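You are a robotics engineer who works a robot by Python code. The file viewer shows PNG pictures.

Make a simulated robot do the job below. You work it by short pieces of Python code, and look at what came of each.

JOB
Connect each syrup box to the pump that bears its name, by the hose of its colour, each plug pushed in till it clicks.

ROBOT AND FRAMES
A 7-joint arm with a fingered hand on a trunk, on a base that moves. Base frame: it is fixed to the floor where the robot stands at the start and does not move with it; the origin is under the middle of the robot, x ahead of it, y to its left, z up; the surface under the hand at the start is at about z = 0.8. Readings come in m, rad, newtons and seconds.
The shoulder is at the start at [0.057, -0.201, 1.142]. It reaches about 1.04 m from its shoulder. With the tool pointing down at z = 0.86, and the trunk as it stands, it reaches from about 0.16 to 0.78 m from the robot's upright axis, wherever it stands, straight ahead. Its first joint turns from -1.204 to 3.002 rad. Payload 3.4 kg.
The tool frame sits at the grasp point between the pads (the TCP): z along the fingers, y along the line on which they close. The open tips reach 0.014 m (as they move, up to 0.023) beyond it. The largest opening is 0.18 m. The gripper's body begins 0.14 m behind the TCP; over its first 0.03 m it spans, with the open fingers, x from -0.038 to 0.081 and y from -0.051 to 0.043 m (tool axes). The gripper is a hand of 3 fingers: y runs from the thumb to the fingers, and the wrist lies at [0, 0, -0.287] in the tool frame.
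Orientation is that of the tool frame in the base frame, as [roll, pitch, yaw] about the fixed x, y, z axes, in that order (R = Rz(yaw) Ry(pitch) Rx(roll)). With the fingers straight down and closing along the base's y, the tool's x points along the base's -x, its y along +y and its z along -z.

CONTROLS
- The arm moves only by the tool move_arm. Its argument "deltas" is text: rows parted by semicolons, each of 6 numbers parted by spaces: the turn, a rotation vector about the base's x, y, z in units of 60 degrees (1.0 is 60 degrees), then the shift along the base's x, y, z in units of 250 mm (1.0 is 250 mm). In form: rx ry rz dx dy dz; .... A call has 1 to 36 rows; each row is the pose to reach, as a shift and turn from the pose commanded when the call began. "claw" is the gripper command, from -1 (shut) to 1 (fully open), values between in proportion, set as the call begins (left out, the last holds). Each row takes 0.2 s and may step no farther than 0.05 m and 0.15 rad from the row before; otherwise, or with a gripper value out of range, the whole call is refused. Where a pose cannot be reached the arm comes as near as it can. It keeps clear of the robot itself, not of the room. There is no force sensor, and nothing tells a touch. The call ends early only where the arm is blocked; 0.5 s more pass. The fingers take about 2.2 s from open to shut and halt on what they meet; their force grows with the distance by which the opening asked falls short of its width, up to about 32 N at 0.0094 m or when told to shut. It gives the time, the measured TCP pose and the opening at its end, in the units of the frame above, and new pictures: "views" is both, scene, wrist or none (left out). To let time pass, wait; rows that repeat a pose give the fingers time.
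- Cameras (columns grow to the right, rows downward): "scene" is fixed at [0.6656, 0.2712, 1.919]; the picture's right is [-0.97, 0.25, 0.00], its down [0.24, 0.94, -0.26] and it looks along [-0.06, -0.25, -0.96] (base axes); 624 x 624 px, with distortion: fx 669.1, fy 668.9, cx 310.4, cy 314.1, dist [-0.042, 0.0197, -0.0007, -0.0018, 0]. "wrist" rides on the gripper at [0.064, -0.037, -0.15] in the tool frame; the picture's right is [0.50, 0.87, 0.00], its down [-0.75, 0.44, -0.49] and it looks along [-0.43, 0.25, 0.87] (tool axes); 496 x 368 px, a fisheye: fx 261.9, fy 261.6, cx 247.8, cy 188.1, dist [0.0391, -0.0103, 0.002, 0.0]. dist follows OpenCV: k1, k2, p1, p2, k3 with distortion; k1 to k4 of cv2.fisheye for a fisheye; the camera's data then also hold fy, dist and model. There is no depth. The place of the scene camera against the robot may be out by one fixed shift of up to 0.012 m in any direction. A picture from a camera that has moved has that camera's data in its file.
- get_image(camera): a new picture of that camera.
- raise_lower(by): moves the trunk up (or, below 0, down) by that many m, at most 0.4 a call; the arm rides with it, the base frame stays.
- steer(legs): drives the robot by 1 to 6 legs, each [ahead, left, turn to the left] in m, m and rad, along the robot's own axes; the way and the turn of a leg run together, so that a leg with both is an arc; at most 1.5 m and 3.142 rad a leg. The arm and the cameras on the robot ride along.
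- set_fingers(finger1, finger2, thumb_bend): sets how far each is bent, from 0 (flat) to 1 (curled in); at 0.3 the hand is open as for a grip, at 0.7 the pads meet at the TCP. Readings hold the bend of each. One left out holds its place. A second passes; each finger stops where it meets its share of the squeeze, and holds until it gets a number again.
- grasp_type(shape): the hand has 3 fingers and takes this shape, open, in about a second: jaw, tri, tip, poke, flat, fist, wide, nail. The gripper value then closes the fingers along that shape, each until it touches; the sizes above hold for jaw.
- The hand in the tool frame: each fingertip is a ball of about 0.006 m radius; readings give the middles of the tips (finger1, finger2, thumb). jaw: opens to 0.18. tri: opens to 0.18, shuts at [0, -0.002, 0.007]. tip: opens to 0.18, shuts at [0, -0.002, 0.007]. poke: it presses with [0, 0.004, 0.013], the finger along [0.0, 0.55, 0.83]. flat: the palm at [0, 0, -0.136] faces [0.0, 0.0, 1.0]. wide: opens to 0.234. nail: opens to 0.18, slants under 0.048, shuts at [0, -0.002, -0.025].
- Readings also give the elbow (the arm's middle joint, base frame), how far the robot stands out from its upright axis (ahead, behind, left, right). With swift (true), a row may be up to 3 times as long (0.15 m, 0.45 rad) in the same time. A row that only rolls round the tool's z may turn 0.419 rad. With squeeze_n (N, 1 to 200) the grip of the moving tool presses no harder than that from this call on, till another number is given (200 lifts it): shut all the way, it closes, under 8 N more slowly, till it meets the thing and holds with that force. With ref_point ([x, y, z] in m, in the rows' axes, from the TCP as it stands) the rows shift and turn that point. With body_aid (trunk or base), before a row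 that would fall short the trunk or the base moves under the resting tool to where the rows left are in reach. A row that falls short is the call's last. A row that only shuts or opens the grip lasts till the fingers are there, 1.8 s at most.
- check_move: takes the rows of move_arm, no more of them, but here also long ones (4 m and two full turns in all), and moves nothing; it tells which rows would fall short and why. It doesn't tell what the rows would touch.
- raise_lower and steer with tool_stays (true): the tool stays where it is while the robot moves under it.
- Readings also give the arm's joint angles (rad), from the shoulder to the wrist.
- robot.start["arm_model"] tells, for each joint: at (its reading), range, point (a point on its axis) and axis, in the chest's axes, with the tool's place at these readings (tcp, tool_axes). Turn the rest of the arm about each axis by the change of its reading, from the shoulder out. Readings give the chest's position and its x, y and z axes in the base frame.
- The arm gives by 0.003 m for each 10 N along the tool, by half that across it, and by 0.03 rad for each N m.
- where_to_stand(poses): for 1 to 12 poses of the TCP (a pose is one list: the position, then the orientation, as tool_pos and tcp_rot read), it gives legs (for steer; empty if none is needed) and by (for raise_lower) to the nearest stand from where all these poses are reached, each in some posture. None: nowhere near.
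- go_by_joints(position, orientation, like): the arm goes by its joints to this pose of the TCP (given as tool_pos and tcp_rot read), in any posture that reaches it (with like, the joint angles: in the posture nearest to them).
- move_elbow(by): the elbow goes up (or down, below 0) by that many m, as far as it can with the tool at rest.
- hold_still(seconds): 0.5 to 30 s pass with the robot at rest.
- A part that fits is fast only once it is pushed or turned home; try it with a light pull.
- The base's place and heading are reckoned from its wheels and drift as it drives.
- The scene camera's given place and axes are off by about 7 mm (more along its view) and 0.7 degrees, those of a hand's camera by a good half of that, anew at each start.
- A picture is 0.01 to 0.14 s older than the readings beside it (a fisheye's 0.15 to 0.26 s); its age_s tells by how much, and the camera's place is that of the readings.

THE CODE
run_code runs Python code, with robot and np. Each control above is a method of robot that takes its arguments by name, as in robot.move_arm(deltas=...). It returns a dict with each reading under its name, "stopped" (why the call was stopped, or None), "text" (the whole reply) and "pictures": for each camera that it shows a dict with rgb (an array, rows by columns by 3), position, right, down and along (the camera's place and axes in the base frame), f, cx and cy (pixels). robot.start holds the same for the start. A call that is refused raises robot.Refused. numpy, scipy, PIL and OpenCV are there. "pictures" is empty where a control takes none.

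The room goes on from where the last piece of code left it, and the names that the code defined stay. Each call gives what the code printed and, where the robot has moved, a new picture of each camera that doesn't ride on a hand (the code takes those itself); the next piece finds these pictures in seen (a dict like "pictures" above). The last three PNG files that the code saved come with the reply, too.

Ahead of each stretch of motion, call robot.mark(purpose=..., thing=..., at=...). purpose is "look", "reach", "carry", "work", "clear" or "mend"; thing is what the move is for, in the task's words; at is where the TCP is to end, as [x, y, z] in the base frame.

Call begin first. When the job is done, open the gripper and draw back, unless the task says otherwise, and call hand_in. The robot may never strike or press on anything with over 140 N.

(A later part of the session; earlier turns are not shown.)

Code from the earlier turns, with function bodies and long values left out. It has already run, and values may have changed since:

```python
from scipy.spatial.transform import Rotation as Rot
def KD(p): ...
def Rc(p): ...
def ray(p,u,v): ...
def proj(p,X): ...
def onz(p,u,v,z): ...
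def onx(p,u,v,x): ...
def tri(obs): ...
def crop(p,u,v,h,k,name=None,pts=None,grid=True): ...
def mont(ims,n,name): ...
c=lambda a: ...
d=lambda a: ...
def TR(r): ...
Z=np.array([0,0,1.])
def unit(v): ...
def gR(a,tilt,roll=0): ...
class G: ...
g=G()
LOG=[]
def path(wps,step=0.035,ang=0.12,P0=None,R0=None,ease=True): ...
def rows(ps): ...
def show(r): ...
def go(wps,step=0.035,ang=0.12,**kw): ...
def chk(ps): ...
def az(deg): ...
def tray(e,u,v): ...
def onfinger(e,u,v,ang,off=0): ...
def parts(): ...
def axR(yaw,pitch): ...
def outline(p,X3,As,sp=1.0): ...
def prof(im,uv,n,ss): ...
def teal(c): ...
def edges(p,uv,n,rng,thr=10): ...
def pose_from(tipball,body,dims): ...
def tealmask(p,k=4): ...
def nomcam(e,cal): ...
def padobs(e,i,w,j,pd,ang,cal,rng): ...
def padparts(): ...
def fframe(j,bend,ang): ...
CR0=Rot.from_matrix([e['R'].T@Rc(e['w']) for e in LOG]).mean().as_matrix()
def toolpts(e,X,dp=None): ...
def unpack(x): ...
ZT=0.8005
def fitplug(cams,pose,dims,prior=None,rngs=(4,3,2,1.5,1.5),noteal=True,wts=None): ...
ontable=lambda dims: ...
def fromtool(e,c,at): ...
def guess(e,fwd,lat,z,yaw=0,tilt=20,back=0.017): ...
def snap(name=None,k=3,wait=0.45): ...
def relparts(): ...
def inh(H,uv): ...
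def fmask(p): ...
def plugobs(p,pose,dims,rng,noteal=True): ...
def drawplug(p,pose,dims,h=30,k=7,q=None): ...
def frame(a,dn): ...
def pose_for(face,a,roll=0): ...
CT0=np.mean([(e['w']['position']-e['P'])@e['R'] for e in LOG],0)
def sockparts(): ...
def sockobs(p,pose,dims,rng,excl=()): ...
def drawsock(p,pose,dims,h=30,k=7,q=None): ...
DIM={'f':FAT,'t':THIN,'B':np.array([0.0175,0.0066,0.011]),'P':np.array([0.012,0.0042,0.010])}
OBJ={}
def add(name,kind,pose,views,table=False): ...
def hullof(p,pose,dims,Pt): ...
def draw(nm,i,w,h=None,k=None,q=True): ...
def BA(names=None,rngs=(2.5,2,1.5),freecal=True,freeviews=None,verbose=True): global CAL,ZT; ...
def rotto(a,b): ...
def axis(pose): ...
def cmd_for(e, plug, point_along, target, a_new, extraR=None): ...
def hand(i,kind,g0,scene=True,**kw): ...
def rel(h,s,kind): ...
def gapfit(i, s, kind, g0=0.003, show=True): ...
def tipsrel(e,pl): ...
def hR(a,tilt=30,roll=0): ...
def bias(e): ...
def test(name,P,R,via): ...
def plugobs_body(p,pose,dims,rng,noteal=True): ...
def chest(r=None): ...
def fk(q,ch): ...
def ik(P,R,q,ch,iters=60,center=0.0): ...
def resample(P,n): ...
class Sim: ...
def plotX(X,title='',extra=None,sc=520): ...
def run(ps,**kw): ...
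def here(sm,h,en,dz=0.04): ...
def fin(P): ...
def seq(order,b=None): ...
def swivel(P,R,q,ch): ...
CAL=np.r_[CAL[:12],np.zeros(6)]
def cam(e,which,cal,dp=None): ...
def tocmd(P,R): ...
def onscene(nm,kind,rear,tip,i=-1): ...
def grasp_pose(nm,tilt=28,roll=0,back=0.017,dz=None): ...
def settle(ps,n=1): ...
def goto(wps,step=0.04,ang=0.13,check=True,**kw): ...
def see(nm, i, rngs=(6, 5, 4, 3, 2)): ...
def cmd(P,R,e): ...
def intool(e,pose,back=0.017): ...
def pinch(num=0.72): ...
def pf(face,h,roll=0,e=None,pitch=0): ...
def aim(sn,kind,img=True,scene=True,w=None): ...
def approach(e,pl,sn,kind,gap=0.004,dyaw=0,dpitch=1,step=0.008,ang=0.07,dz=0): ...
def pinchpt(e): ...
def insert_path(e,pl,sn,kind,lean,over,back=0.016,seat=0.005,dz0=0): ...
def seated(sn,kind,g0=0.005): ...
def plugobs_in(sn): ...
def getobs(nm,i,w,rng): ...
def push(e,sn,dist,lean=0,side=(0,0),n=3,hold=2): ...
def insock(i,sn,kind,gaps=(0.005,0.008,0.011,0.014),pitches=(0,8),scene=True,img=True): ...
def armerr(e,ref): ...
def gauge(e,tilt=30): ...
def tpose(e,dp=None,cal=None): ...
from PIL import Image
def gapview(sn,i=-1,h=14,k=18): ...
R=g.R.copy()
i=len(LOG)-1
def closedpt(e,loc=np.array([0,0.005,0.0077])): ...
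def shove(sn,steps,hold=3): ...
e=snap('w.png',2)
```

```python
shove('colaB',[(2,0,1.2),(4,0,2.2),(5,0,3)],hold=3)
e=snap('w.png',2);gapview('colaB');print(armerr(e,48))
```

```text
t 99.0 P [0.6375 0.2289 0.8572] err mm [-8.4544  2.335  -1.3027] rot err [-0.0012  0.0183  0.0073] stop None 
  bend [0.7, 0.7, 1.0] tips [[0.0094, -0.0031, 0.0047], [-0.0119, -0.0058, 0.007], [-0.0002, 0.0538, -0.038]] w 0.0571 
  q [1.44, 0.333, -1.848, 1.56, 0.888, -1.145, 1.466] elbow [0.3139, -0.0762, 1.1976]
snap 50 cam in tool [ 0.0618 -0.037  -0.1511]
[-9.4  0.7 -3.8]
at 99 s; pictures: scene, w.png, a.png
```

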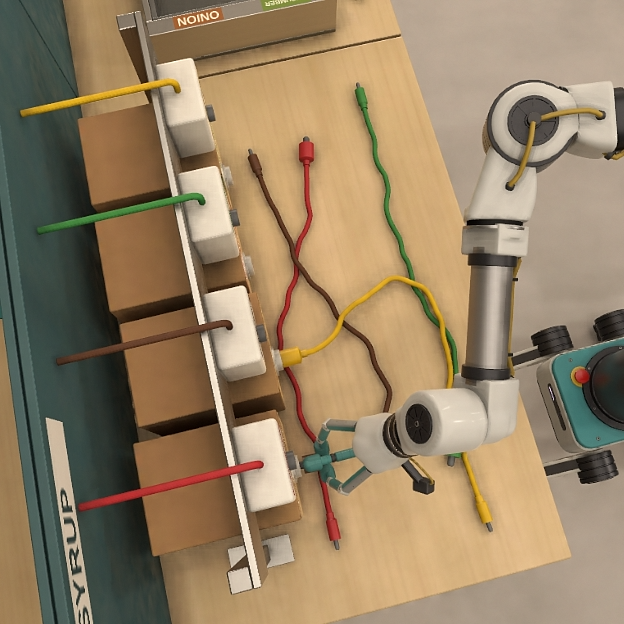

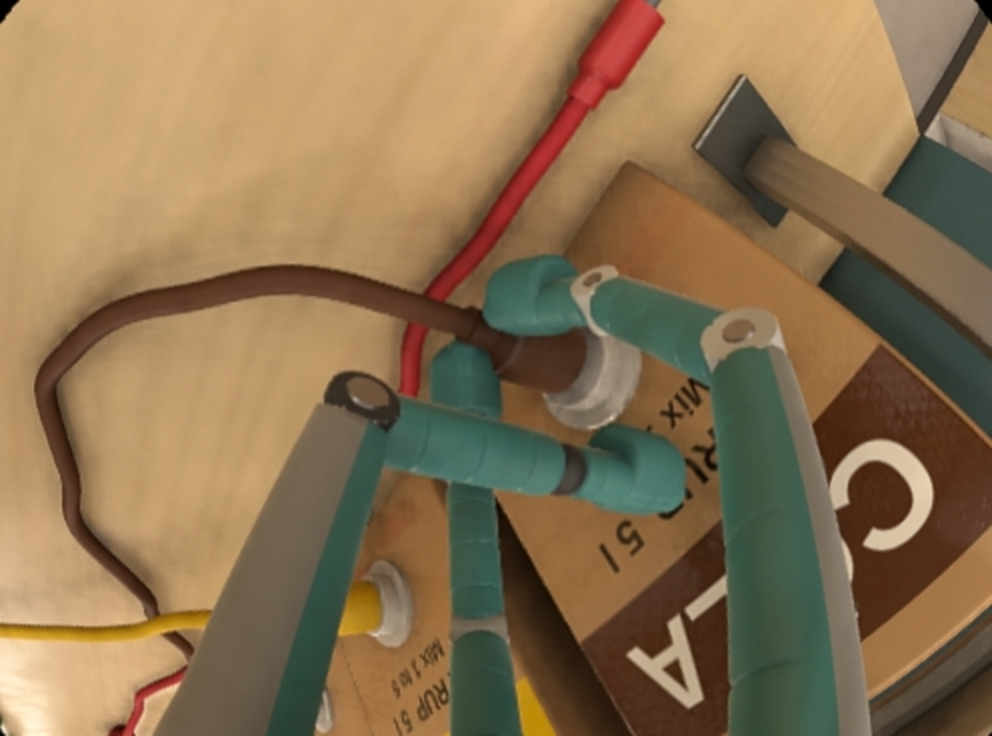

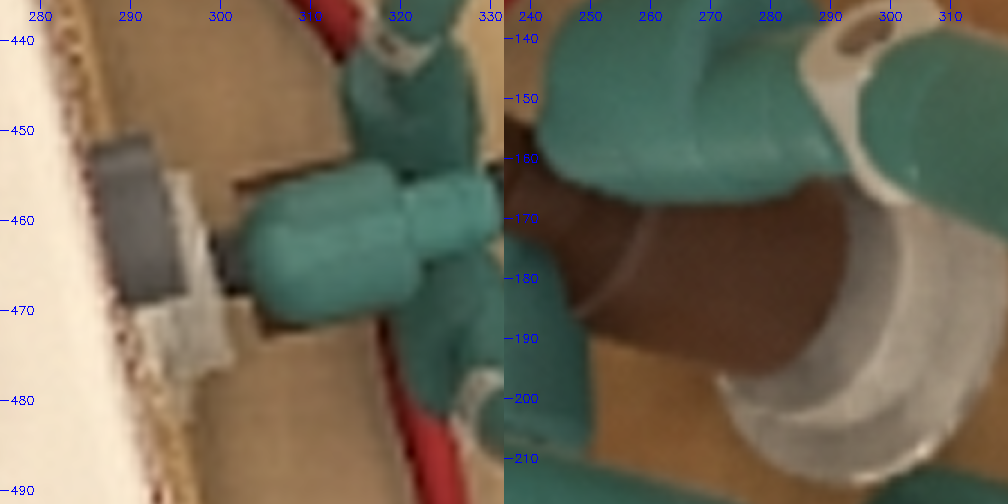

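```python
pl=insock(50,'colaB','f',gaps=(0.005,0.007),pitches=(-3,0,3))
ims=[]
for k in (48,49,50):
    q=cam(LOG[k],'w',CAL);so=OBJ['colaB']['pose'];u,v=proj(q,so[:3]-axis(so)*0.02).ravel();ims.append(crop(q,u,v,45,5))
for k in (41,43,46):
    q=cam(LOG[k],'w',CAL);so=OBJ['lemonB']['pose'];u,v=proj(q,so[:3]-axis(so)*0.02).ravel();ims.append(crop(q,u,v,45,5))
mont(ims,3,'b.png')
for k in (42,43,44,46,47,48,49,50):
    e=LOG[k];print(k,'dp',(e['dp'][3:]*1000).round(1),np.degrees(e['dp'][:3]).round(2),'read-cmd',((e['P']-e['cP'])*1000).round(1),'cam-cmd',((2*e['P2']-e['P']-e['cP'])*1000).round(1),'age',e['w'].get('age_s'))
```

```text
score 76
face [-6.7  0.6  0.3] pin ball [4.4 0.3 0.7] tip gap -10.4 yaw,pitch [-1.4  2.2]
tips in plug frame mm [[-35.8, 9.6, 3.3], [-35.9, -11.8, 0.0], [-3.3, 1.8, 66.8]] radial [10.1 11.8 66.8]
in tool: fwd 0.0118 lat 0.0013 z 0.0157 | yaw 3.4 tilt 26.4
Traceback (most recent call last):
  File "code83", line 10, in <module>
    e=LOG[k];print(k,'dp',(e['dp'][3:]*1000).round(1),np.degrees(e['dp'][:3]).round(2),'read-cmd',((e['P']-e['cP'])*1000).round(1),'cam-cmd',((2*e['P2']-e['P']-e['cP'])*1000).round(1),'age',e['w'].get('age_s'))
                           ~^^^^^^
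KeyError: 'dp'
at 99 s; pictures: a.png, b.png
```

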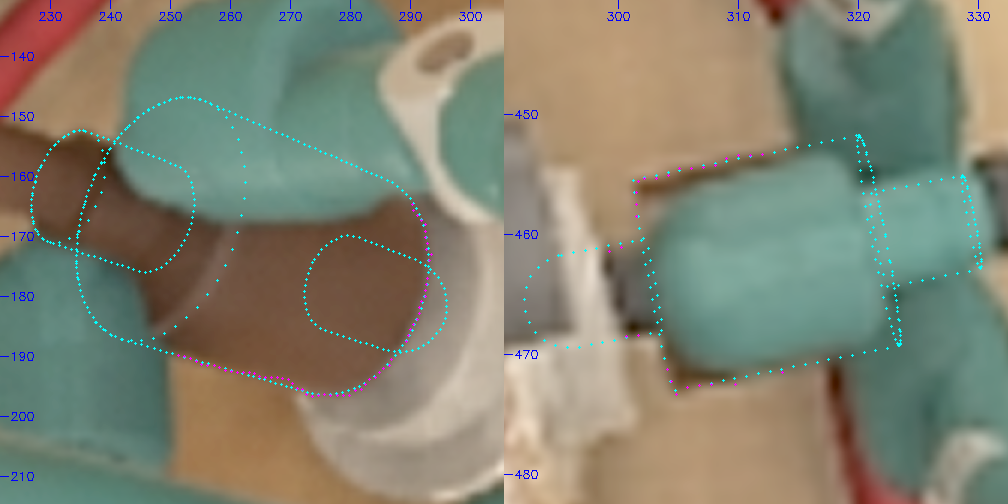

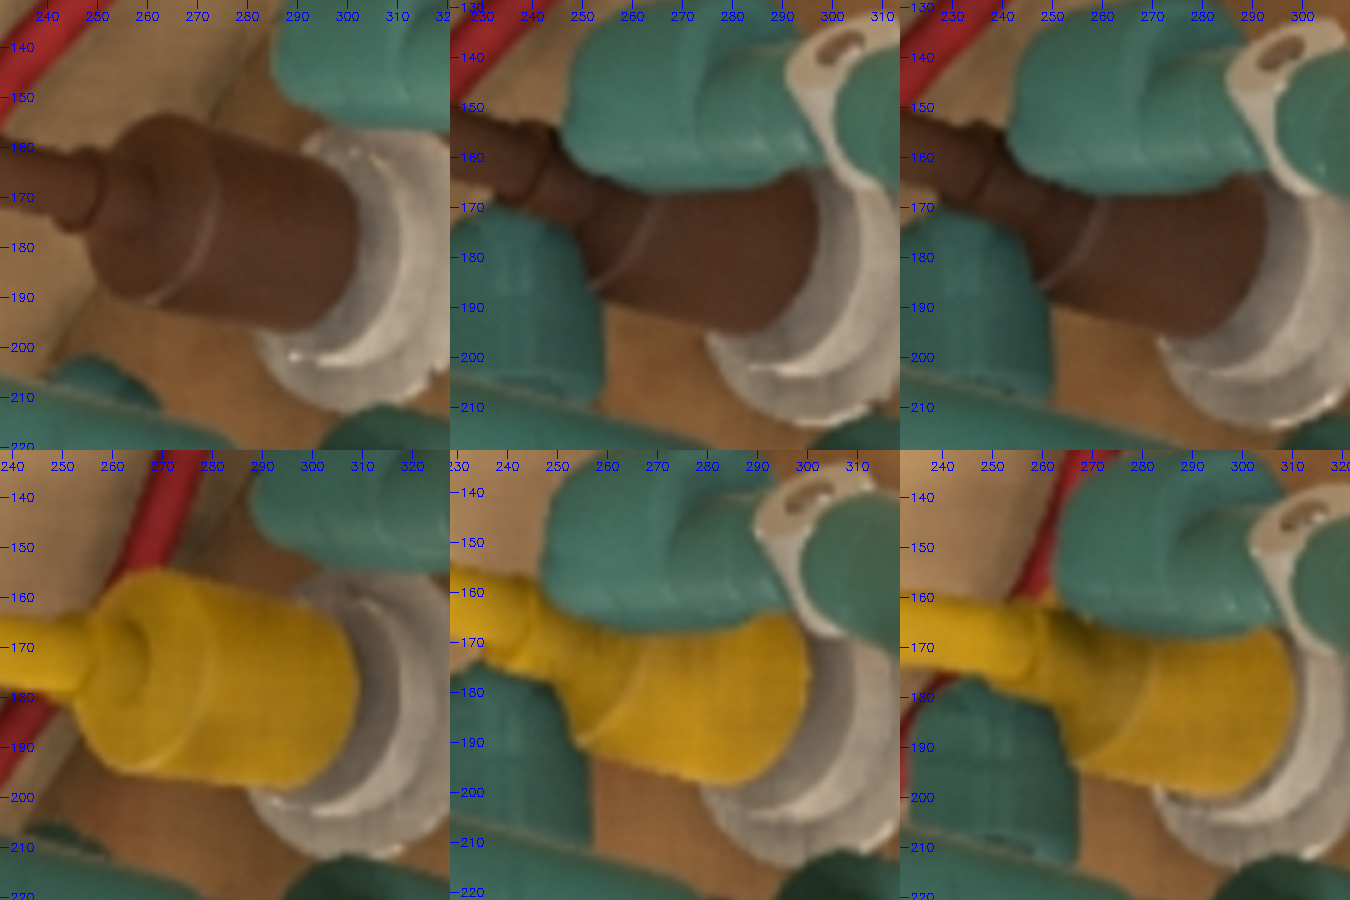

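```python
from scipy.ndimage import map_coordinates, gaussian_filter
def edgeline(p,A,B,z,n=40,rng=2.5):
    im=p['rgb'].astype(float);A=np.array(A,float);B=np.array(B,float);d=unit(B-A);nn=np.array([-d[1],d[0]]);ts=np.arange(-rng,rng+.01,0.1);out=[]
    for w in np.linspace(0.04,0.96,n):
        c=A+(B-A)*w;pr=0
        for o in(-1,0,1):
            q=c+d*o+ts[:,None]*nn;pr=pr+np.stack([map_coordinates(im[...,k],[q[:,1],q[:,0]],order=3) for k in range(3)],1)
        gr=np.linalg.norm(np.gradient(pr,axis=0),axis=1);out.append(onz(p,*(c+nn*ts[gr.argmax()]),z))
    out=np.array(out);keep=np.ones(n,bool)
    for it in range(4):
        m=out[keep].mean(0);v=np.linalg.svd(out[keep]-m)[2];r=(out-m)[:,:2]@np.array([-v[0][1],v[0][0]]);keep=abs(r)<max(2*np.std(r[keep]),1e-4)
    return round((np.degrees(np.arctan2(v[0][1],v[0][0]))+45)%90-45,2),out[0].round(3),out[-1].round(3),round(np.std(r[keep])*1000,2)
p=cam(LOG[41],'s',CAL)
for nm,A,B in [('cola +y side',(158,555),(228,537.5)),('cola rear',(134,444),(157,555)),('cola -y side',(134,444),(215,424.5)),('cola front',(299,503),(302,517)),('lemon rear',(121,324),(136,427)),('lemon -y',(121,324),(193,307)),('berry rear',(95,210),(116,315)),('berry +y',(116,316),(189,297)),('green rear',(79,120),(93,207)),('green -y',(79,120),(151,104)),('green +y',(94,208),(168,193))]:
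    print(nm,edgeline(p,A,B,0.96))
for nm in ['colaB','lemonB','berryB','greenB','berryP','colaP','greenP','lemonP']: print(nm,OBJ[nm]['pose'][:3],np.degrees(OBJ[nm]['pose'][3:]).round(2),OBJ[nm]['views'])
```

```text
cola +y side (np.float64(-1.35), array([0.892, 0.297, 0.96 ]), array([0.802, 0.298, 0.96 ]), np.float64(0.52))
cola rear (np.float64(1.39), array([0.903, 0.149, 0.96 ]), array([0.9  , 0.291, 0.96 ]), np.float64(0.12))
cola -y side (np.float64(0.07), array([0.896, 0.142, 0.96 ]), array([0.789, 0.142, 0.96 ]), np.float64(0.11))
cola front (np.float64(-12.49), array([0.695, 0.277, 0.96 ]), array([0.695, 0.295, 0.96 ]), np.float64(0.86))
lemon rear (np.float64(-0.57), array([ 0.892, -0.028,  0.96 ]), array([0.894, 0.114, 0.96 ]), np.float64(1.05))
lemon -y (np.float64(0.18), array([ 0.885, -0.036,  0.96 ]), array([ 0.785, -0.036,  0.96 ]), np.float64(0.12))
berry rear (np.float64(1.6), array([ 0.901, -0.218,  0.96 ]), array([ 0.89 , -0.057,  0.96 ]), np.float64(0.21))
berry +y (np.float64(2.28), array([ 0.889, -0.047,  0.96 ]), array([ 0.787, -0.051,  0.96 ]), np.float64(1.41))
green rear (np.float64(-0.33), array([ 0.901, -0.381,  0.96 ]), array([ 0.902, -0.237,  0.96 ]), np.float64(0.15))
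green -y (np.float64(-0.12), array([ 0.894, -0.391,  0.96 ]), array([ 0.785, -0.391,  0.96 ]), np.float64(0.24))
green +y (np.float64(-1.31), array([ 0.894, -0.225,  0.96 ]), array([ 0.787, -0.222,  0.96 ]), np.float64(2.44))
colaB [0.682  0.2212 0.8485] [-1.46  0.01] [(0, 'w'), (1, 'w'), (10, 'w'), (0, 's'), (11, 'w')]
lemonB [0.6704 0.0502 0.8486] [0.27 0.01] [(0, 'w'), (1, 'w'), (0, 's'), (19, 'w'), (18, 'w'), (29, 'w'), (30, 'w')]
berryB [ 0.6804 -0.1193  0.8488] [-0.16 -0.01] [(19, 'w'), (0, 'w'), (0, 's'), (25, 'w')]
greenB [ 0.6803 -0.2901  0.8491] [-0.4  0. ] [(19, 'w'), (0, 'w'), (0, 's')]
berryP [0.6848 0.2218 1.0507] [-0.   -0.01] [(0, 'w'), (0, 's')]
colaP [0.6841 0.0507 1.0504] [-0.01 -0.  ] [(0, 's'), (25, 'w')]
greenP [ 0.6841 -0.1196  1.0502] [-0.01 -0.  ] [(0, 's')]
lemonP [ 0.6836 -0.291   1.0502] [-0.01 -0.  ] [(0, 's')]
at 99 s; pictures: none, as the robot has not moved
```

```python
for nm in ['colaB','lemonB','berryB','greenB']: OBJ[nm]['pose'][3:]=0
shove('colaB',[(0,-1.5,0),(0,-3,0),(0,-4,0)],hold=3)
e=snap('w.png',2);gapview('colaB');print(armerr(e,48))
```

```text
t 100.4 P [0.6372 0.2252 0.8587] err mm [-8.7544  2.635   0.1973] rot err [0.0028 0.0143 0.0113] stop None 
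  bend [0.69, 0.7, 1.0] tips [[0.0113, -0.0044, 0.0088], [-0.0093, -0.005, 0.0072], [-0.0002, 0.0538, -0.038]] w 0.0604 
  q [1.44, 0.346, -1.845, 1.571, 0.885, -1.14, 1.463] elbow [0.3123, -0.0781, 1.1969]
snap 51 cam in tool [ 0.0624 -0.0358 -0.1507]
[-9.2  1.3 -2.3]
at 100 s; pictures: scene, w.png, a.png
```

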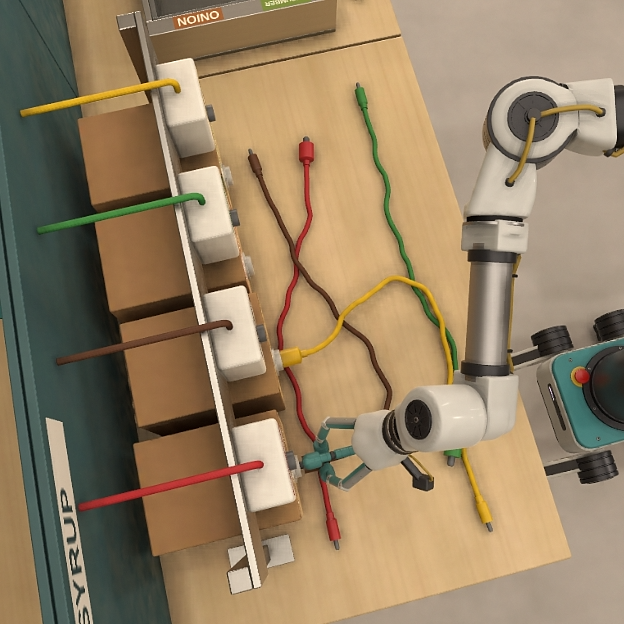

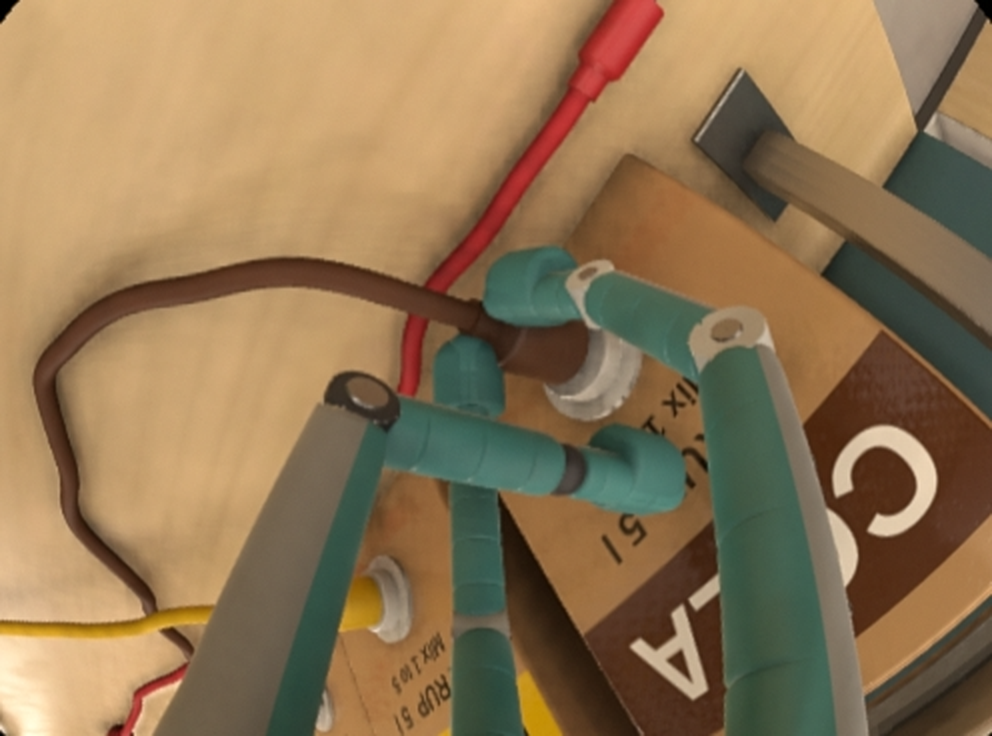

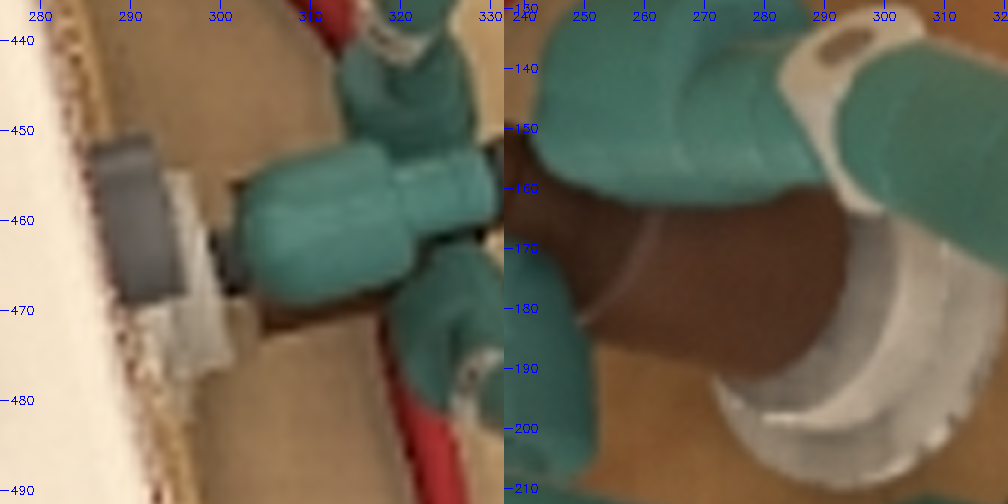

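```python
shove('colaB',[(0,-0.7,1.3),(0,-1.4,2.6),(0,-2,3.5)],hold=3)
e=snap('w.png',2);gapview('colaB');print(armerr(e,48))
```

```text
t 101.7 P [0.6392 0.2223 0.8609] err mm [-6.7544  1.735  -1.1027] rot err [0.0008 0.0143 0.0093] stop None 
  bend [0.67, 0.7, 1.0] tips [[0.0141, -0.0018, 0.0096], [-0.0078, -0.0036, 0.0065], [-0.0002, 0.0538, -0.038]] w 0.0595 
  q [1.461, 0.349, -1.859, 1.578, 0.899, -1.134, 1.468] elbow [0.3102, -0.0793, 1.2029]
snap 52 cam in tool [ 0.0626 -0.0363 -0.1496]
[-7.1  0.6 -4.2]
at 102 s; pictures: scene, w.png, a.png
```

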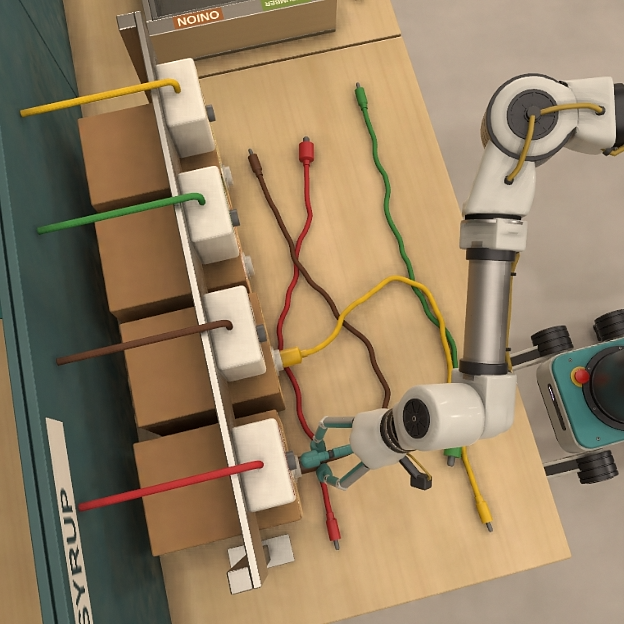

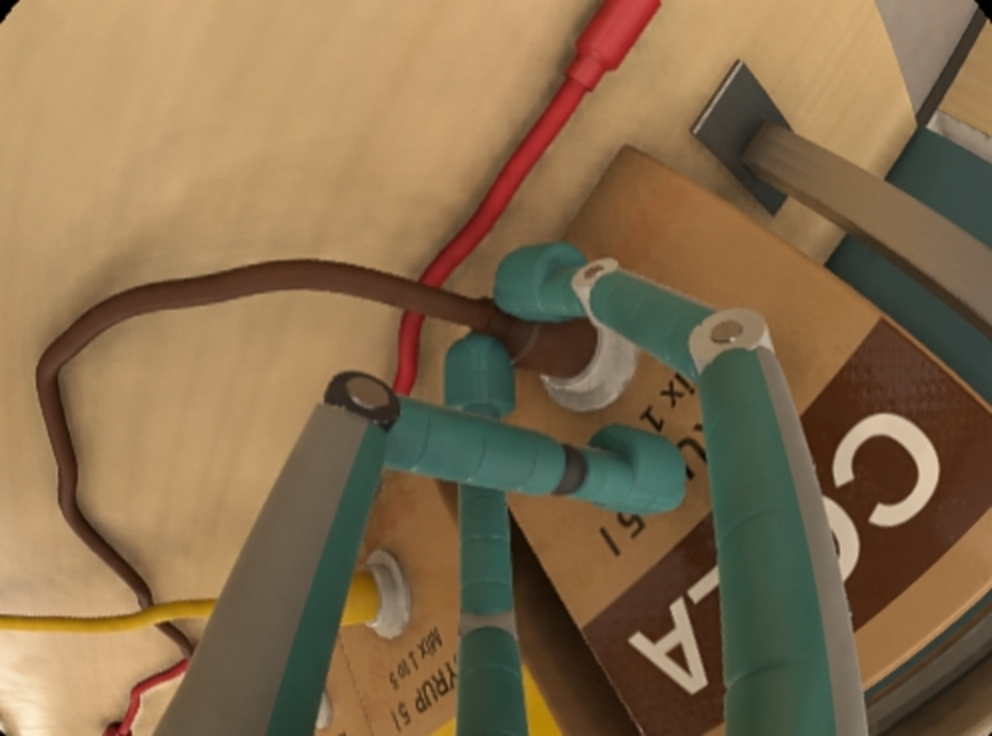

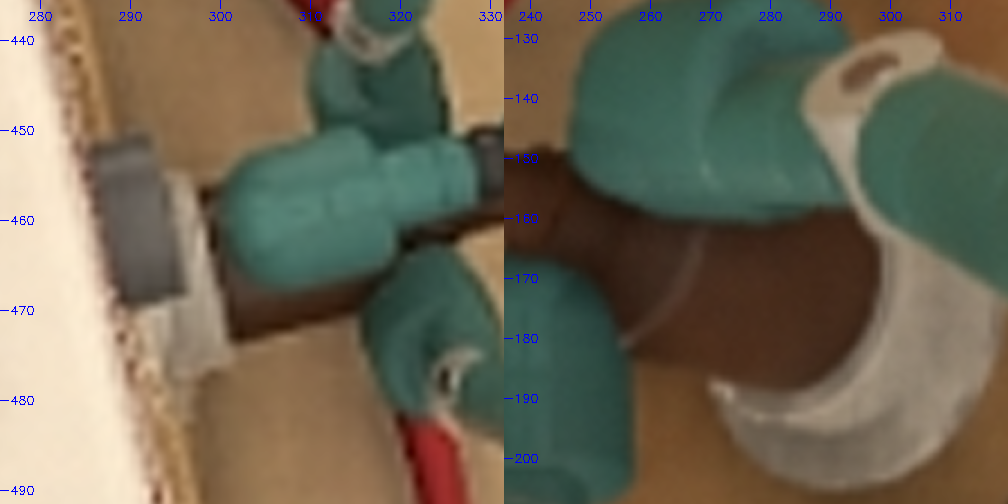

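```python
robot.mark(purpose='work',thing='light pull on brown plug in COLA box',at=[0.63,0.227,0.854])
pinch(0.72)
shove('colaB',[(-5,3,-4),(-10,5.5,-8),(-13,6,-8.5),(-15.5,6,-8.5)],hold=2)
e=snap('w.png',2);gapview('colaB');print(armerr(e,48),gauge(e))
```

```text
t 102.7 P [0.6387 0.2193 0.8606] err mm [-7.2544 -1.265  -1.4027] rot err [0.0008 0.0163 0.0033] stop None 
  bend [0.67, 0.72, 1.0] tips [[0.0166, -0.002, 0.0085], [-0.003, -0.0016, 0.0039], [-0.0002, 0.0538, -0.038]] w 0.0585 
  q [1.459, 0.351, -1.861, 1.578, 0.895, -1.138, 1.471] elbow [0.3124, -0.08, 1.203]
t 104.0 P [0.6305 0.2243 0.8562] err mm [ 0.0456 -2.265   2.6973] rot err [-0.0001  0.0003  0.0003] stop None 
  bend [0.67, 0.69, 1.0] tips [[0.0109, 0.0061, 0.0073], [-0.0065, 0.0057, 0.007], [-0.0002, 0.0538, -0.038]] w 0.051 
  q [1.447, 0.353, -1.864, 1.609, 0.852, -1.155, 1.515] elbow [0.3103, -0.0812, 1.1962]
snap 53 cam in tool [ 0.0634 -0.0355 -0.1501]
[ 0.  -3.3  0.2] -25.5
at 104 s; pictures: scene, w.png, a.png
```

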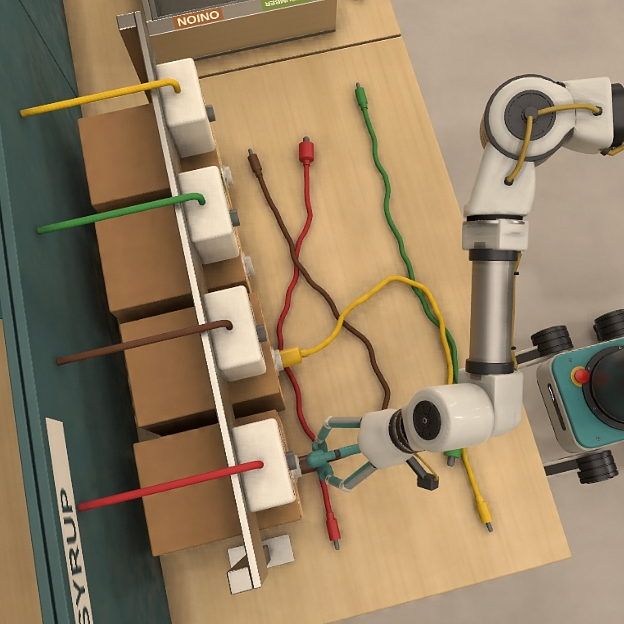

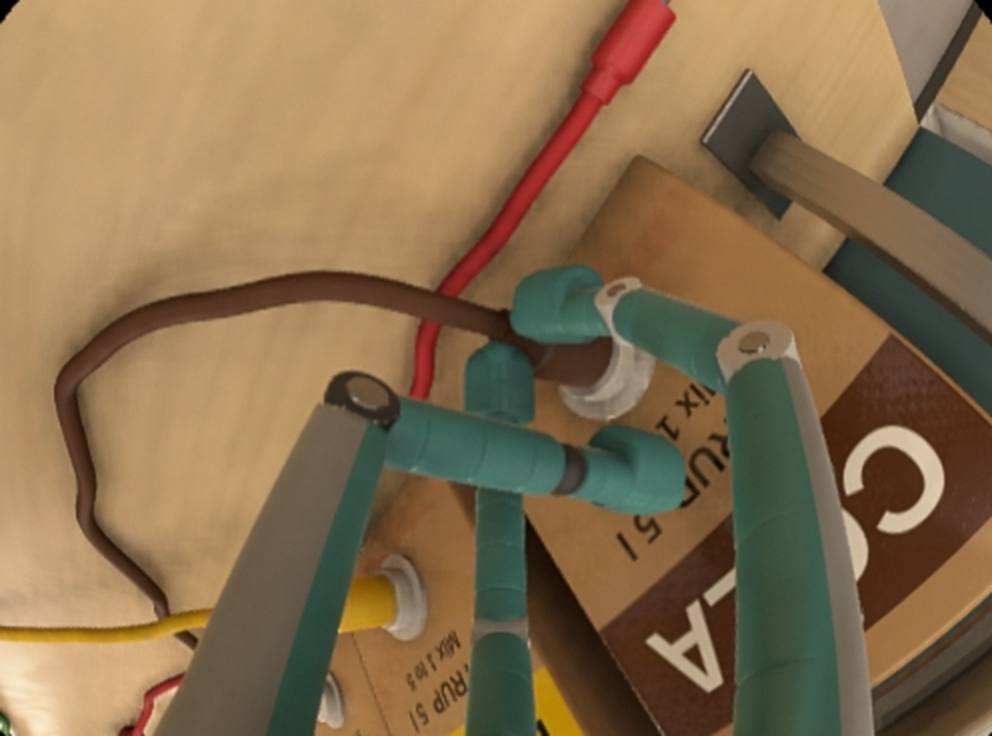

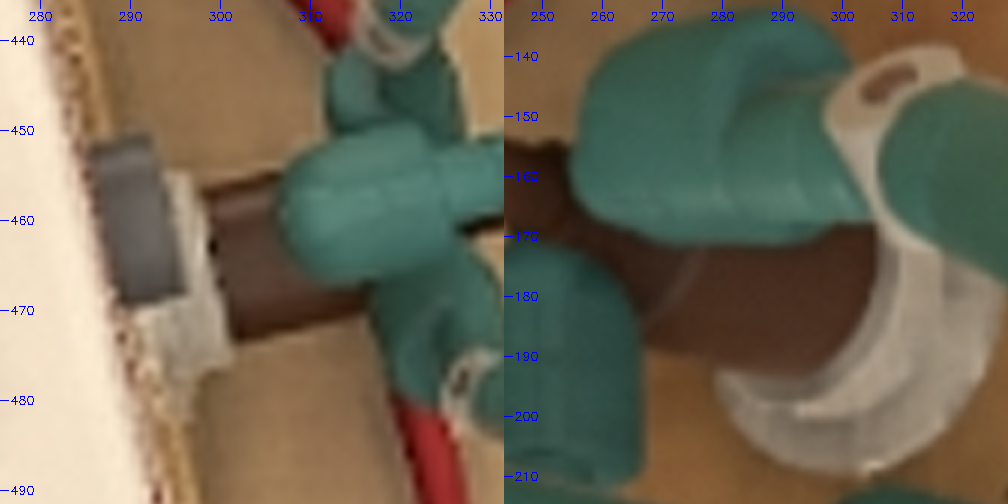

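```python
shove('colaB',[(-2,1,-0.5),(-3.5,1,-1)],hold=2)
e=snap('w.png',2);gapview('colaB');print(armerr(e,48),gauge(e))
```

```text
t 104.9 P [0.6292 0.2257 0.8549] err mm [ 2.2456 -1.865   2.3973] rot err [-0.0011 -0.0027 -0.0037] stop None 
  bend [0.67, 0.69, 1.0] tips [[0.0096, 0.0086, 0.0064], [-0.0077, 0.0078, 0.0071], [-0.0002, 0.0538, -0.038]] w 0.0495 
  q [1.445, 0.354, -1.864, 1.618, 0.845, -1.164, 1.525] elbow [0.313, -0.0809, 1.1967]
snap 54 cam in tool [ 0.0628 -0.0372 -0.1517]
[ 1.  -3.2  0.1] -35.0
at 105 s; pictures: scene, w.png, a.png
```

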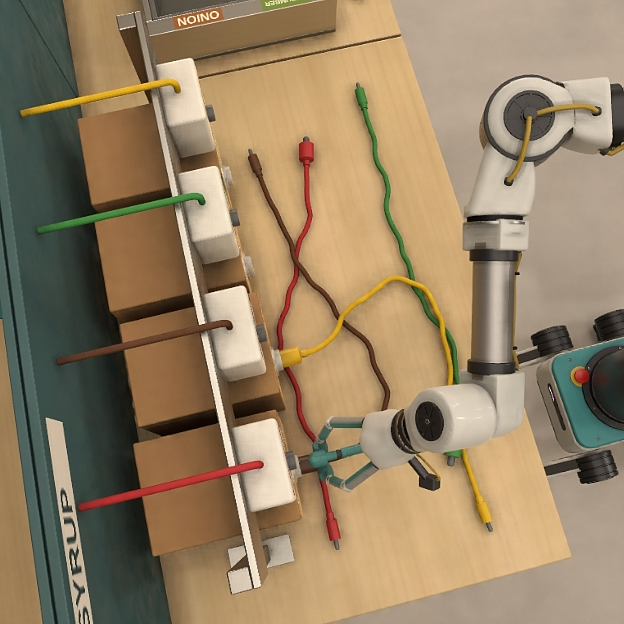

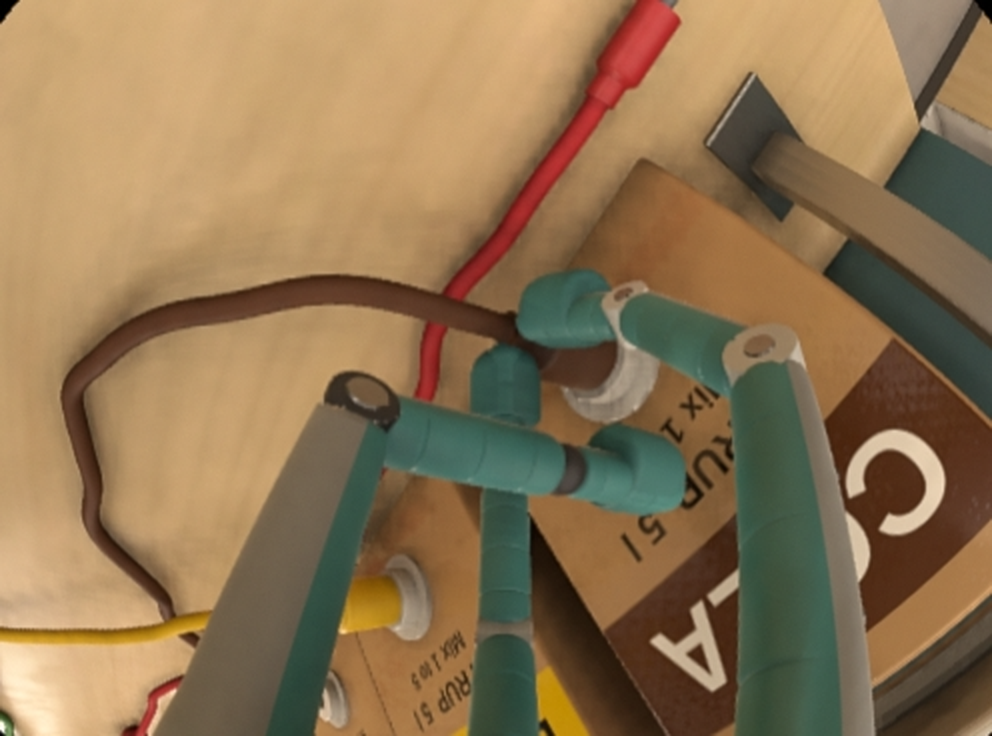

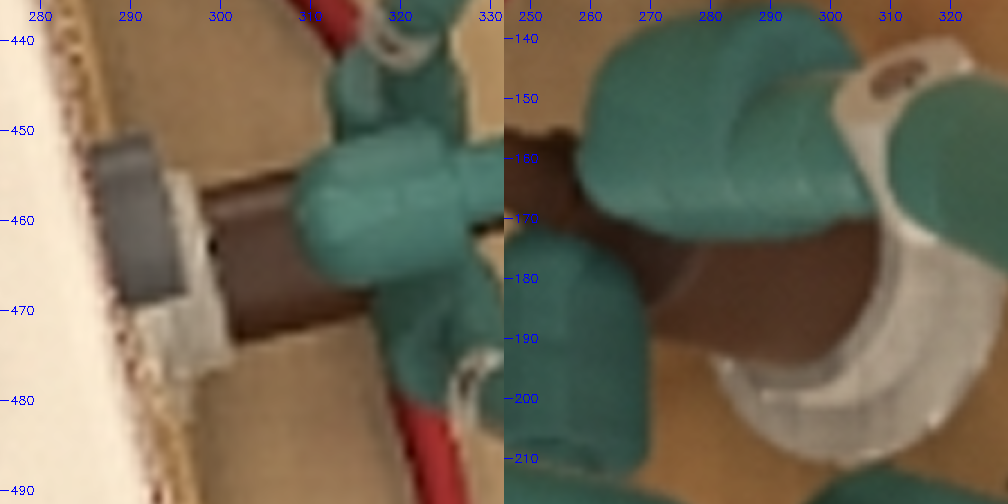

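```python
pT=dict(LOG[48]['w']);pT['position']=CT0+CAL[3:6];Rm=Rot.from_rotvec(CAL[0:3]).as_matrix()@CR0;pT['right'],pT['down'],pT['along']=Rm.T
def rayT(u,v):
    X=onz(pT,u,v,0.0);return unit(X-pT['position'])
def onplane(u,v,ang,off):
    d=np.array([np.cos(np.radians(ang)),np.sin(np.radians(ang)),0]);n=np.cross(Z,d);c=pT['position'];s=np.sign(c@n);r=rayT(u,v)
    t=(s*off-c@n)/(r@n);X=c+t*r;return np.array([X@d,X[2]]).round(4)
for off in (0.005,0.007):
    print('f1 .585',onplane(410,164,30,off),onplane(342,131,30,off),'| f1 .69',onplane(376,165,30,off),onplane(303,138,30,off),'| th 1.0',onplane(181,199,270,off))
print('th dist joint',onplane(287,234,270,0),'bulb',onplane(320,233,270,0))
for k in (48,49): print(proj(pT,LOG[k]['tips']).round(1))
print(sorted(set((tuple(np.round(e['tips'][2],3))) for e in LOG)))
Image.fromarray(LOG[48]['w']['rgb']).resize((1488,1104),Image.LANCZOS).save('w.png')
```

```text
f1 .585 [ 0.0685 -0.0711] [ 0.0591 -0.0199] | f1 .69 [ 0.0587 -0.0618] [ 0.0396 -0.0038] | th 1.0 [ 0.0319 -0.0634]
f1 .585 [ 0.0674 -0.0737] [ 0.0582 -0.0243] | f1 .69 [ 0.0579 -0.0647] [ 0.0394 -0.0088] | th 1.0 [ 0.032  -0.0663]
th dist joint [-0.0223 -0.0459] bulb [-0.0483 -0.03  ]
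[[295.1 142.8]
 [248.1 211.7]
 [330.1 245.5]]
[[253.8 155.7]
 [235.1 177.8]
 [330.1 245.5]]
[(np.float64(0.0), np.float64(-0.096), np.float64(0.007)), (np.float64(-0.0), np.float64(-0.038), np.float64(0.007)), (np.float64(0.0), np.float64(-0.025), np.float64(0.007)), (np.float64(0.0), np.float64(-0.016), np.float64(0.009)), (np.float64(0.0), np.float64(-0.011), np.float64(0.007)), (np.float64(0.0), np.float64(-0.008), np.float64(0.006)), (np.float64(-0.0), np.float64(-0.008), np.float64(0.007)), (np.float64(0.0), np.float64(-0.005), np.float64(0.005)), (np.float64(0.0), np.float64(-0.005), np.float64(0.006)), (np.float64(0.0), np.float64(0.048), np.float64(-0.033)), (np.float64(-0.0), np.float64(0.053), np.float64(-0.037)), (np.float64(-0.0), np.float64(0.054), np.float64(-0.038)), (np.float64(0.001), np.float64(-0.009), np.float64(0.008)), (np.float64(0.001), np.float64(0.054), np.float64(-0.039))]
at 105 s; pictures: w.png
```

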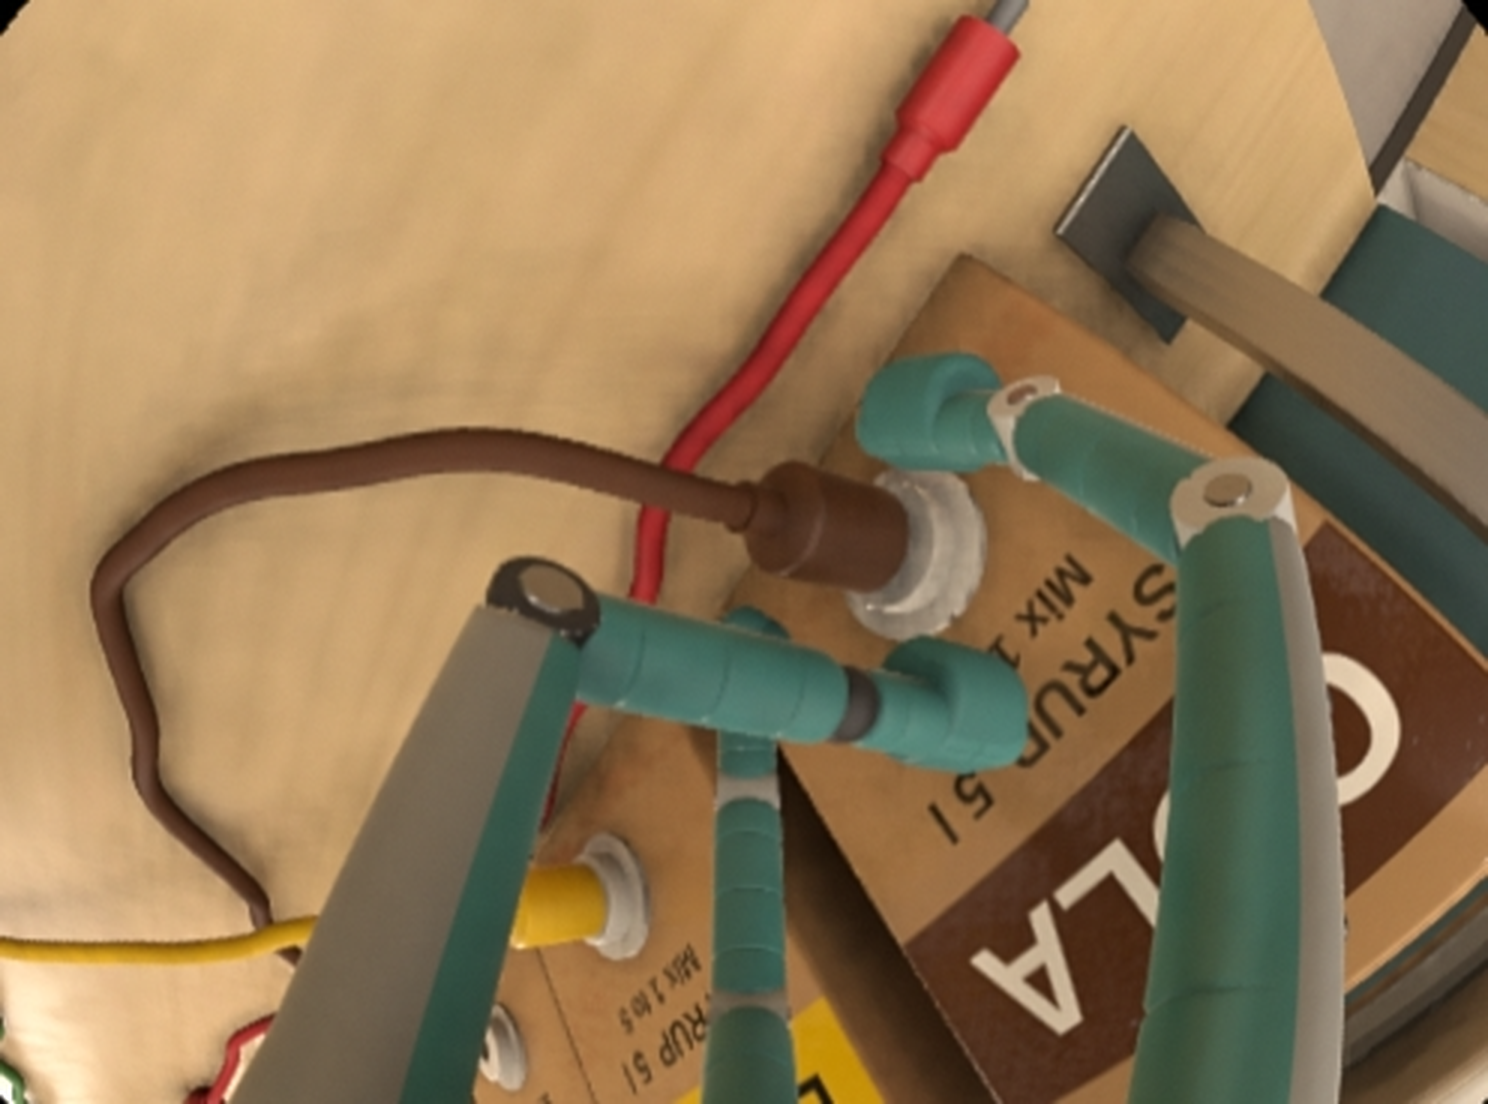

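```python
FB=np.array([0.3,0.585,0.69,0.8,0.85,1.0])
FK=np.array([[[.085,-.085],[.095,-.03],[.096,.007]],[[.068,-.072],[.058,-.022],[.034,.008]],[[.058,-.063],[.039,-.006],[.008,.0075]],[[.049,-.063],[.015,-.0175],[-.017,-.0045]],[[.0445,-.0635],[.004,-.023],[-.028,-.0115]],[[.032,-.065],[-.022,-.046],[-.054,-.038]]])
def handpts(bends):
    out=[]
    for b,an in zip(bends,(30,150,270)):
        J=np.array([[np.interp(b,FB,FK[:,j,c]) for c in(0,1)] for j in range(3)]);J=np.vstack([[0.035,-0.145],J]);d=az(an)
        for j,(r0,r1) in enumerate([(0.011,0.009),(0.008,0.008),(0.008,0.006)]):
            for w in np.linspace(0,1,6): q=J[j]+(J[j+1]-J[j])*w;out.append(np.r_[d[:2]*q[0],q[1],r0+(r1-r0)*w])
    out+=[[0,0,-0.165,0.046],[0,0,-0.2,0.044],[0,0,-0.24,0.042],[0,0,-0.287,0.06],[0.066,-0.038,-0.165,0.022],[0.04,-0.023,-0.19,0.015]]
    return np.array(out)
ENV={}
for nm in ['colaB','lemonB','berryB','greenB']:
    s=OBJ[nm]['pose'];ENV['box'+nm]=([s[0]+.013,s[1]-.082,.8],[.9,s[1]+.082,.96]);ENV[nm]=([s[0],s[1]-.019,s[2]-.019],[s[0]+.013,s[1]+.019,s[2]+.019])
for nm in ['berryP','colaP','greenP','lemonP']:
    s=OBJ[nm]['pose'];ENV['pump'+nm]=([.694,s[1]-.055,1.0],[.76,s[1]+.055,1.13]);ENV[nm]=([s[0],s[1]-.012,s[2]-.012],[.695,s[1]+.012,s[2]+.012]);ENV['tube'+nm]=([.712,s[1]-.006,1.13],[.95,s[1]+.006,1.19])
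ENV['rack']=([.745,-.42,.8],[.78,.37,1.17]);ENV['foot']=([.70,.315,.8],[.80,.39,.806]);ENV['table']=([.29,-.9,.7],[.95,.465,ZT])
def plugged(sn):
    s=OBJ[sn]['pose'];r=.014 if sn[-1]=='B' else .009;ENV['plug'+sn]=([s[0]-.03,s[1]-r,s[2]-r],[s[0],s[1]+r,s[2]+r])
plugged('colaB');plugged('lemonB')
def clearance(ps,bends,e=None,show_=3):
    e=e or LOG[-1];Hs=handpts(bends);Pa,Ra=tpose(e);res={}
    for k,(P,R) in enumerate(ps):
        X=Hs[:,:3]@(Ra@e['cR'].T@R).T+P+(Pa-e['cP'])
        for nm,(lo,hi) in ENV.items():
            d=np.linalg.norm(np.maximum(np.maximum(np.array(lo)-X,X-np.array(hi)),0),axis=1)-Hs[:,3]
            if nm not in res or d.min()<res[nm][0]:res[nm]=(d.min(),k,d.argmin())
    print('clear mm',[(nm,round(v[0]*1000,1),'row',v[1],'pt',int(v[2])) for nm,v in sorted(res.items(),key=lambda t:t[1][0])[:show_+1]])
p=cam(LOG[54],'s',CAL)
print(OBJ['bt']['pose'],np.degrees(OBJ['bt']['pose'][3]),OBJ['bt']['views'])
onscene('bt2','t',(258.5,172),(250,148.5),54);pp,_=fitplug([p],OBJ['bt2']['pose'],DIM['t'],ontable(DIM['t']),rngs=(3,2,1.5));OBJ['bt2']['pose']=pp;print(pp,np.degrees(pp[3]))
mont([draw('bt2',54,'s',24,10)],1,'a.png')
def sleeve_pose(nm,tilt,roll=0,station=0.0365,dz=0.001):
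    ps=OBJ[nm]['pose'];a=az(np.degrees(ps[3]));cg=ps[:3]-axis(ps)*station;cg[2]=ZT+DIM[OBJ[nm]['kind']][0]+dz
    R=hR(a,tilt,roll);return cg-R@np.array([0,0.007,0.0075]),R
Pg,Rg=sleeve_pose('bt2',12,12);eF=LOG[48]
Pc,Rc_=cmd(Pg,Rg,eF);print(Pc)
clearance([(Pc,Rc_)],(0.61,0.61,0.81),eF)
Ph=Pc-Rc_[:,2]*0.06
wps=[(g.P+[-0.012,0,0.04],g.R),(np.array([0.58,0.12,0.935]),hR(az(-15),26,2)),(np.array([0.57,-0.16,0.93]),hR(az(-62),17,9)),(Ph,Rc_)]
ps=settle(path(wps,0.045,0.13));print(len(ps));clearance(ps,(0.61,0.61,0.81),eF);chk(ps);
```

```text
[ 0.6351 -0.34    0.8082 -1.4652 -0.0047] -83.95233401069403 [(25, 's')]
fit [ 0.6351 -0.34    0.8083] [-84.033   -0.0308] n [57] rms 0.24
[ 0.6351 -0.34    0.8083 -1.4667 -0.0005] -84.03297425379414
[ 0.6256 -0.2907  0.813 ]
clear mm [('table', np.float64(-0.1), 'row', 0, 'pt', 35), ('greenB', np.float64(1.2), 'row', 0, 'pt', 9), ('boxgreenB', np.float64(13.4), 'row', 0, 'pt', 5), ('pumplemonP', np.float64(25.4), 'row', 0, 'pt', 58)]
18
clear mm [('plugcolaB', np.float64(12.3), 'row', 0, 'pt', 35), ('boxgreenB', np.float64(27.0), 'row', 17, 'pt', 5), ('greenB', np.float64(29.6), 'row', 17, 'pt', 15), ('colaB', np.float64(35.4), 'row', 0, 'pt', 35)]
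every row is in reach
fingertips at the last pose, as now bent (base frame): [[0.623, -0.29, 0.869], [0.607, -0.289, 0.865], [0.606, -0.326, 0.919]]
at 105 s; pictures: scene, a.png
```

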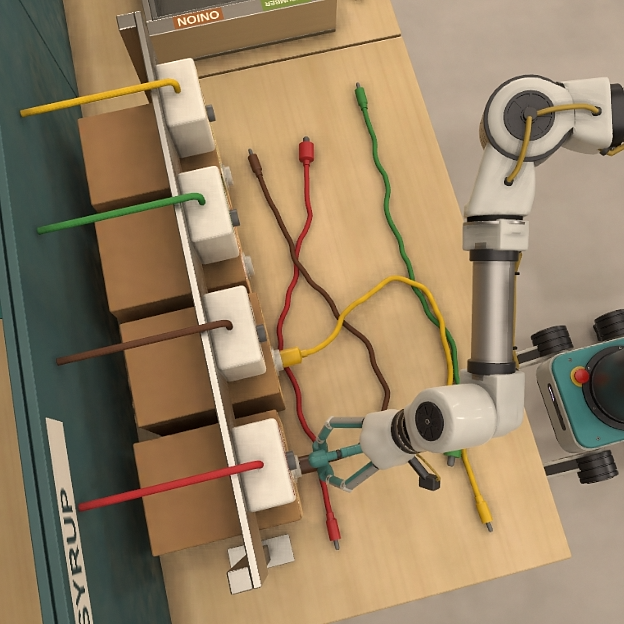

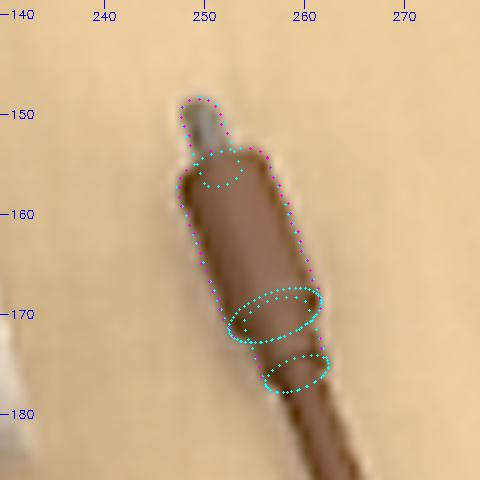

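```python
robot.mark(purpose='clear',thing='brown hose plug in COLA box',at=[0.615,0.227,0.893])
g.last=robot.set_fingers(finger1=0.63,finger2=0.63,thumb_bend=0.81);show(g.last)
th=np.array(g.last['fingertips'][2]);D_=th-np.array([0,0.001,0.0075])
for t in (0,5,10,15,20): print(t,'fwd %.1f up %.1f'%(1000*(D_[1]*np.cos(np.radians(t))+D_[2]*np.sin(np.radians(t))),1000*(D_[1]*np.sin(np.radians(t))-D_[2]*np.cos(np.radians(t)))))
for rl in (8,10,12):
    Pg,Rg=sleeve_pose('bt2',10,rl);clearance([cmd(Pg,Rg,eF)],(0.63,0.63,0.81),eF)
e=snap('w.png',2)
```

```text
t 106.1 P [0.626  0.227  0.8534] err mm [-0.9544 -0.565   0.8973] rot err [0.0009 0.0003 0.0013] stop None 
  bend [0.63, 0.63, 0.81] tips [[0.0192, 0.0115, 0.0062], [-0.0198, 0.0119, 0.0077], [0.0005, 0.0202, -0.0053]] w 0.0093 
  q [1.442, 0.356, -1.864, 1.623, 0.845, -1.161, 1.524] elbow [0.3097, -0.0867, 1.1951]
0 fwd 19.2 up 12.8
5 fwd 18.0 up 14.4
10 fwd 16.7 up 15.9
15 fwd 15.2 up 17.3
20 fwd 13.7 up 18.6
clear mm [('greenB', np.float64(-0.5), 'row', 0, 'pt', 9), ('table', np.float64(1.6), 'row', 0, 'pt', 35), ('boxgreenB', np.float64(8.3), 'row', 0, 'pt', 5), ('pumplemonP', np.float64(14.4), 'row', 0, 'pt', 58)]
clear mm [('table', np.float64(0.9), 'row', 0, 'pt', 35), ('greenB', np.float64(1.3), 'row', 0, 'pt', 9), ('boxgreenB', np.float64(11.3), 'row', 0, 'pt', 5), ('pumplemonP', np.float64(18.3), 'row', 0, 'pt', 58)]
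clear mm [('table', np.float64(0.2), 'row', 0, 'pt', 35), ('greenB', np.float64(3.1), 'row', 0, 'pt', 9), ('boxgreenB', np.float64(14.4), 'row', 0, 'pt', 5), ('pumplemonP', np.float64(22.8), 'row', 0, 'pt', 58)]
snap 55 cam in tool [ 0.0625 -0.0356 -0.1508]
at 106 s; pictures: scene, w.png
```

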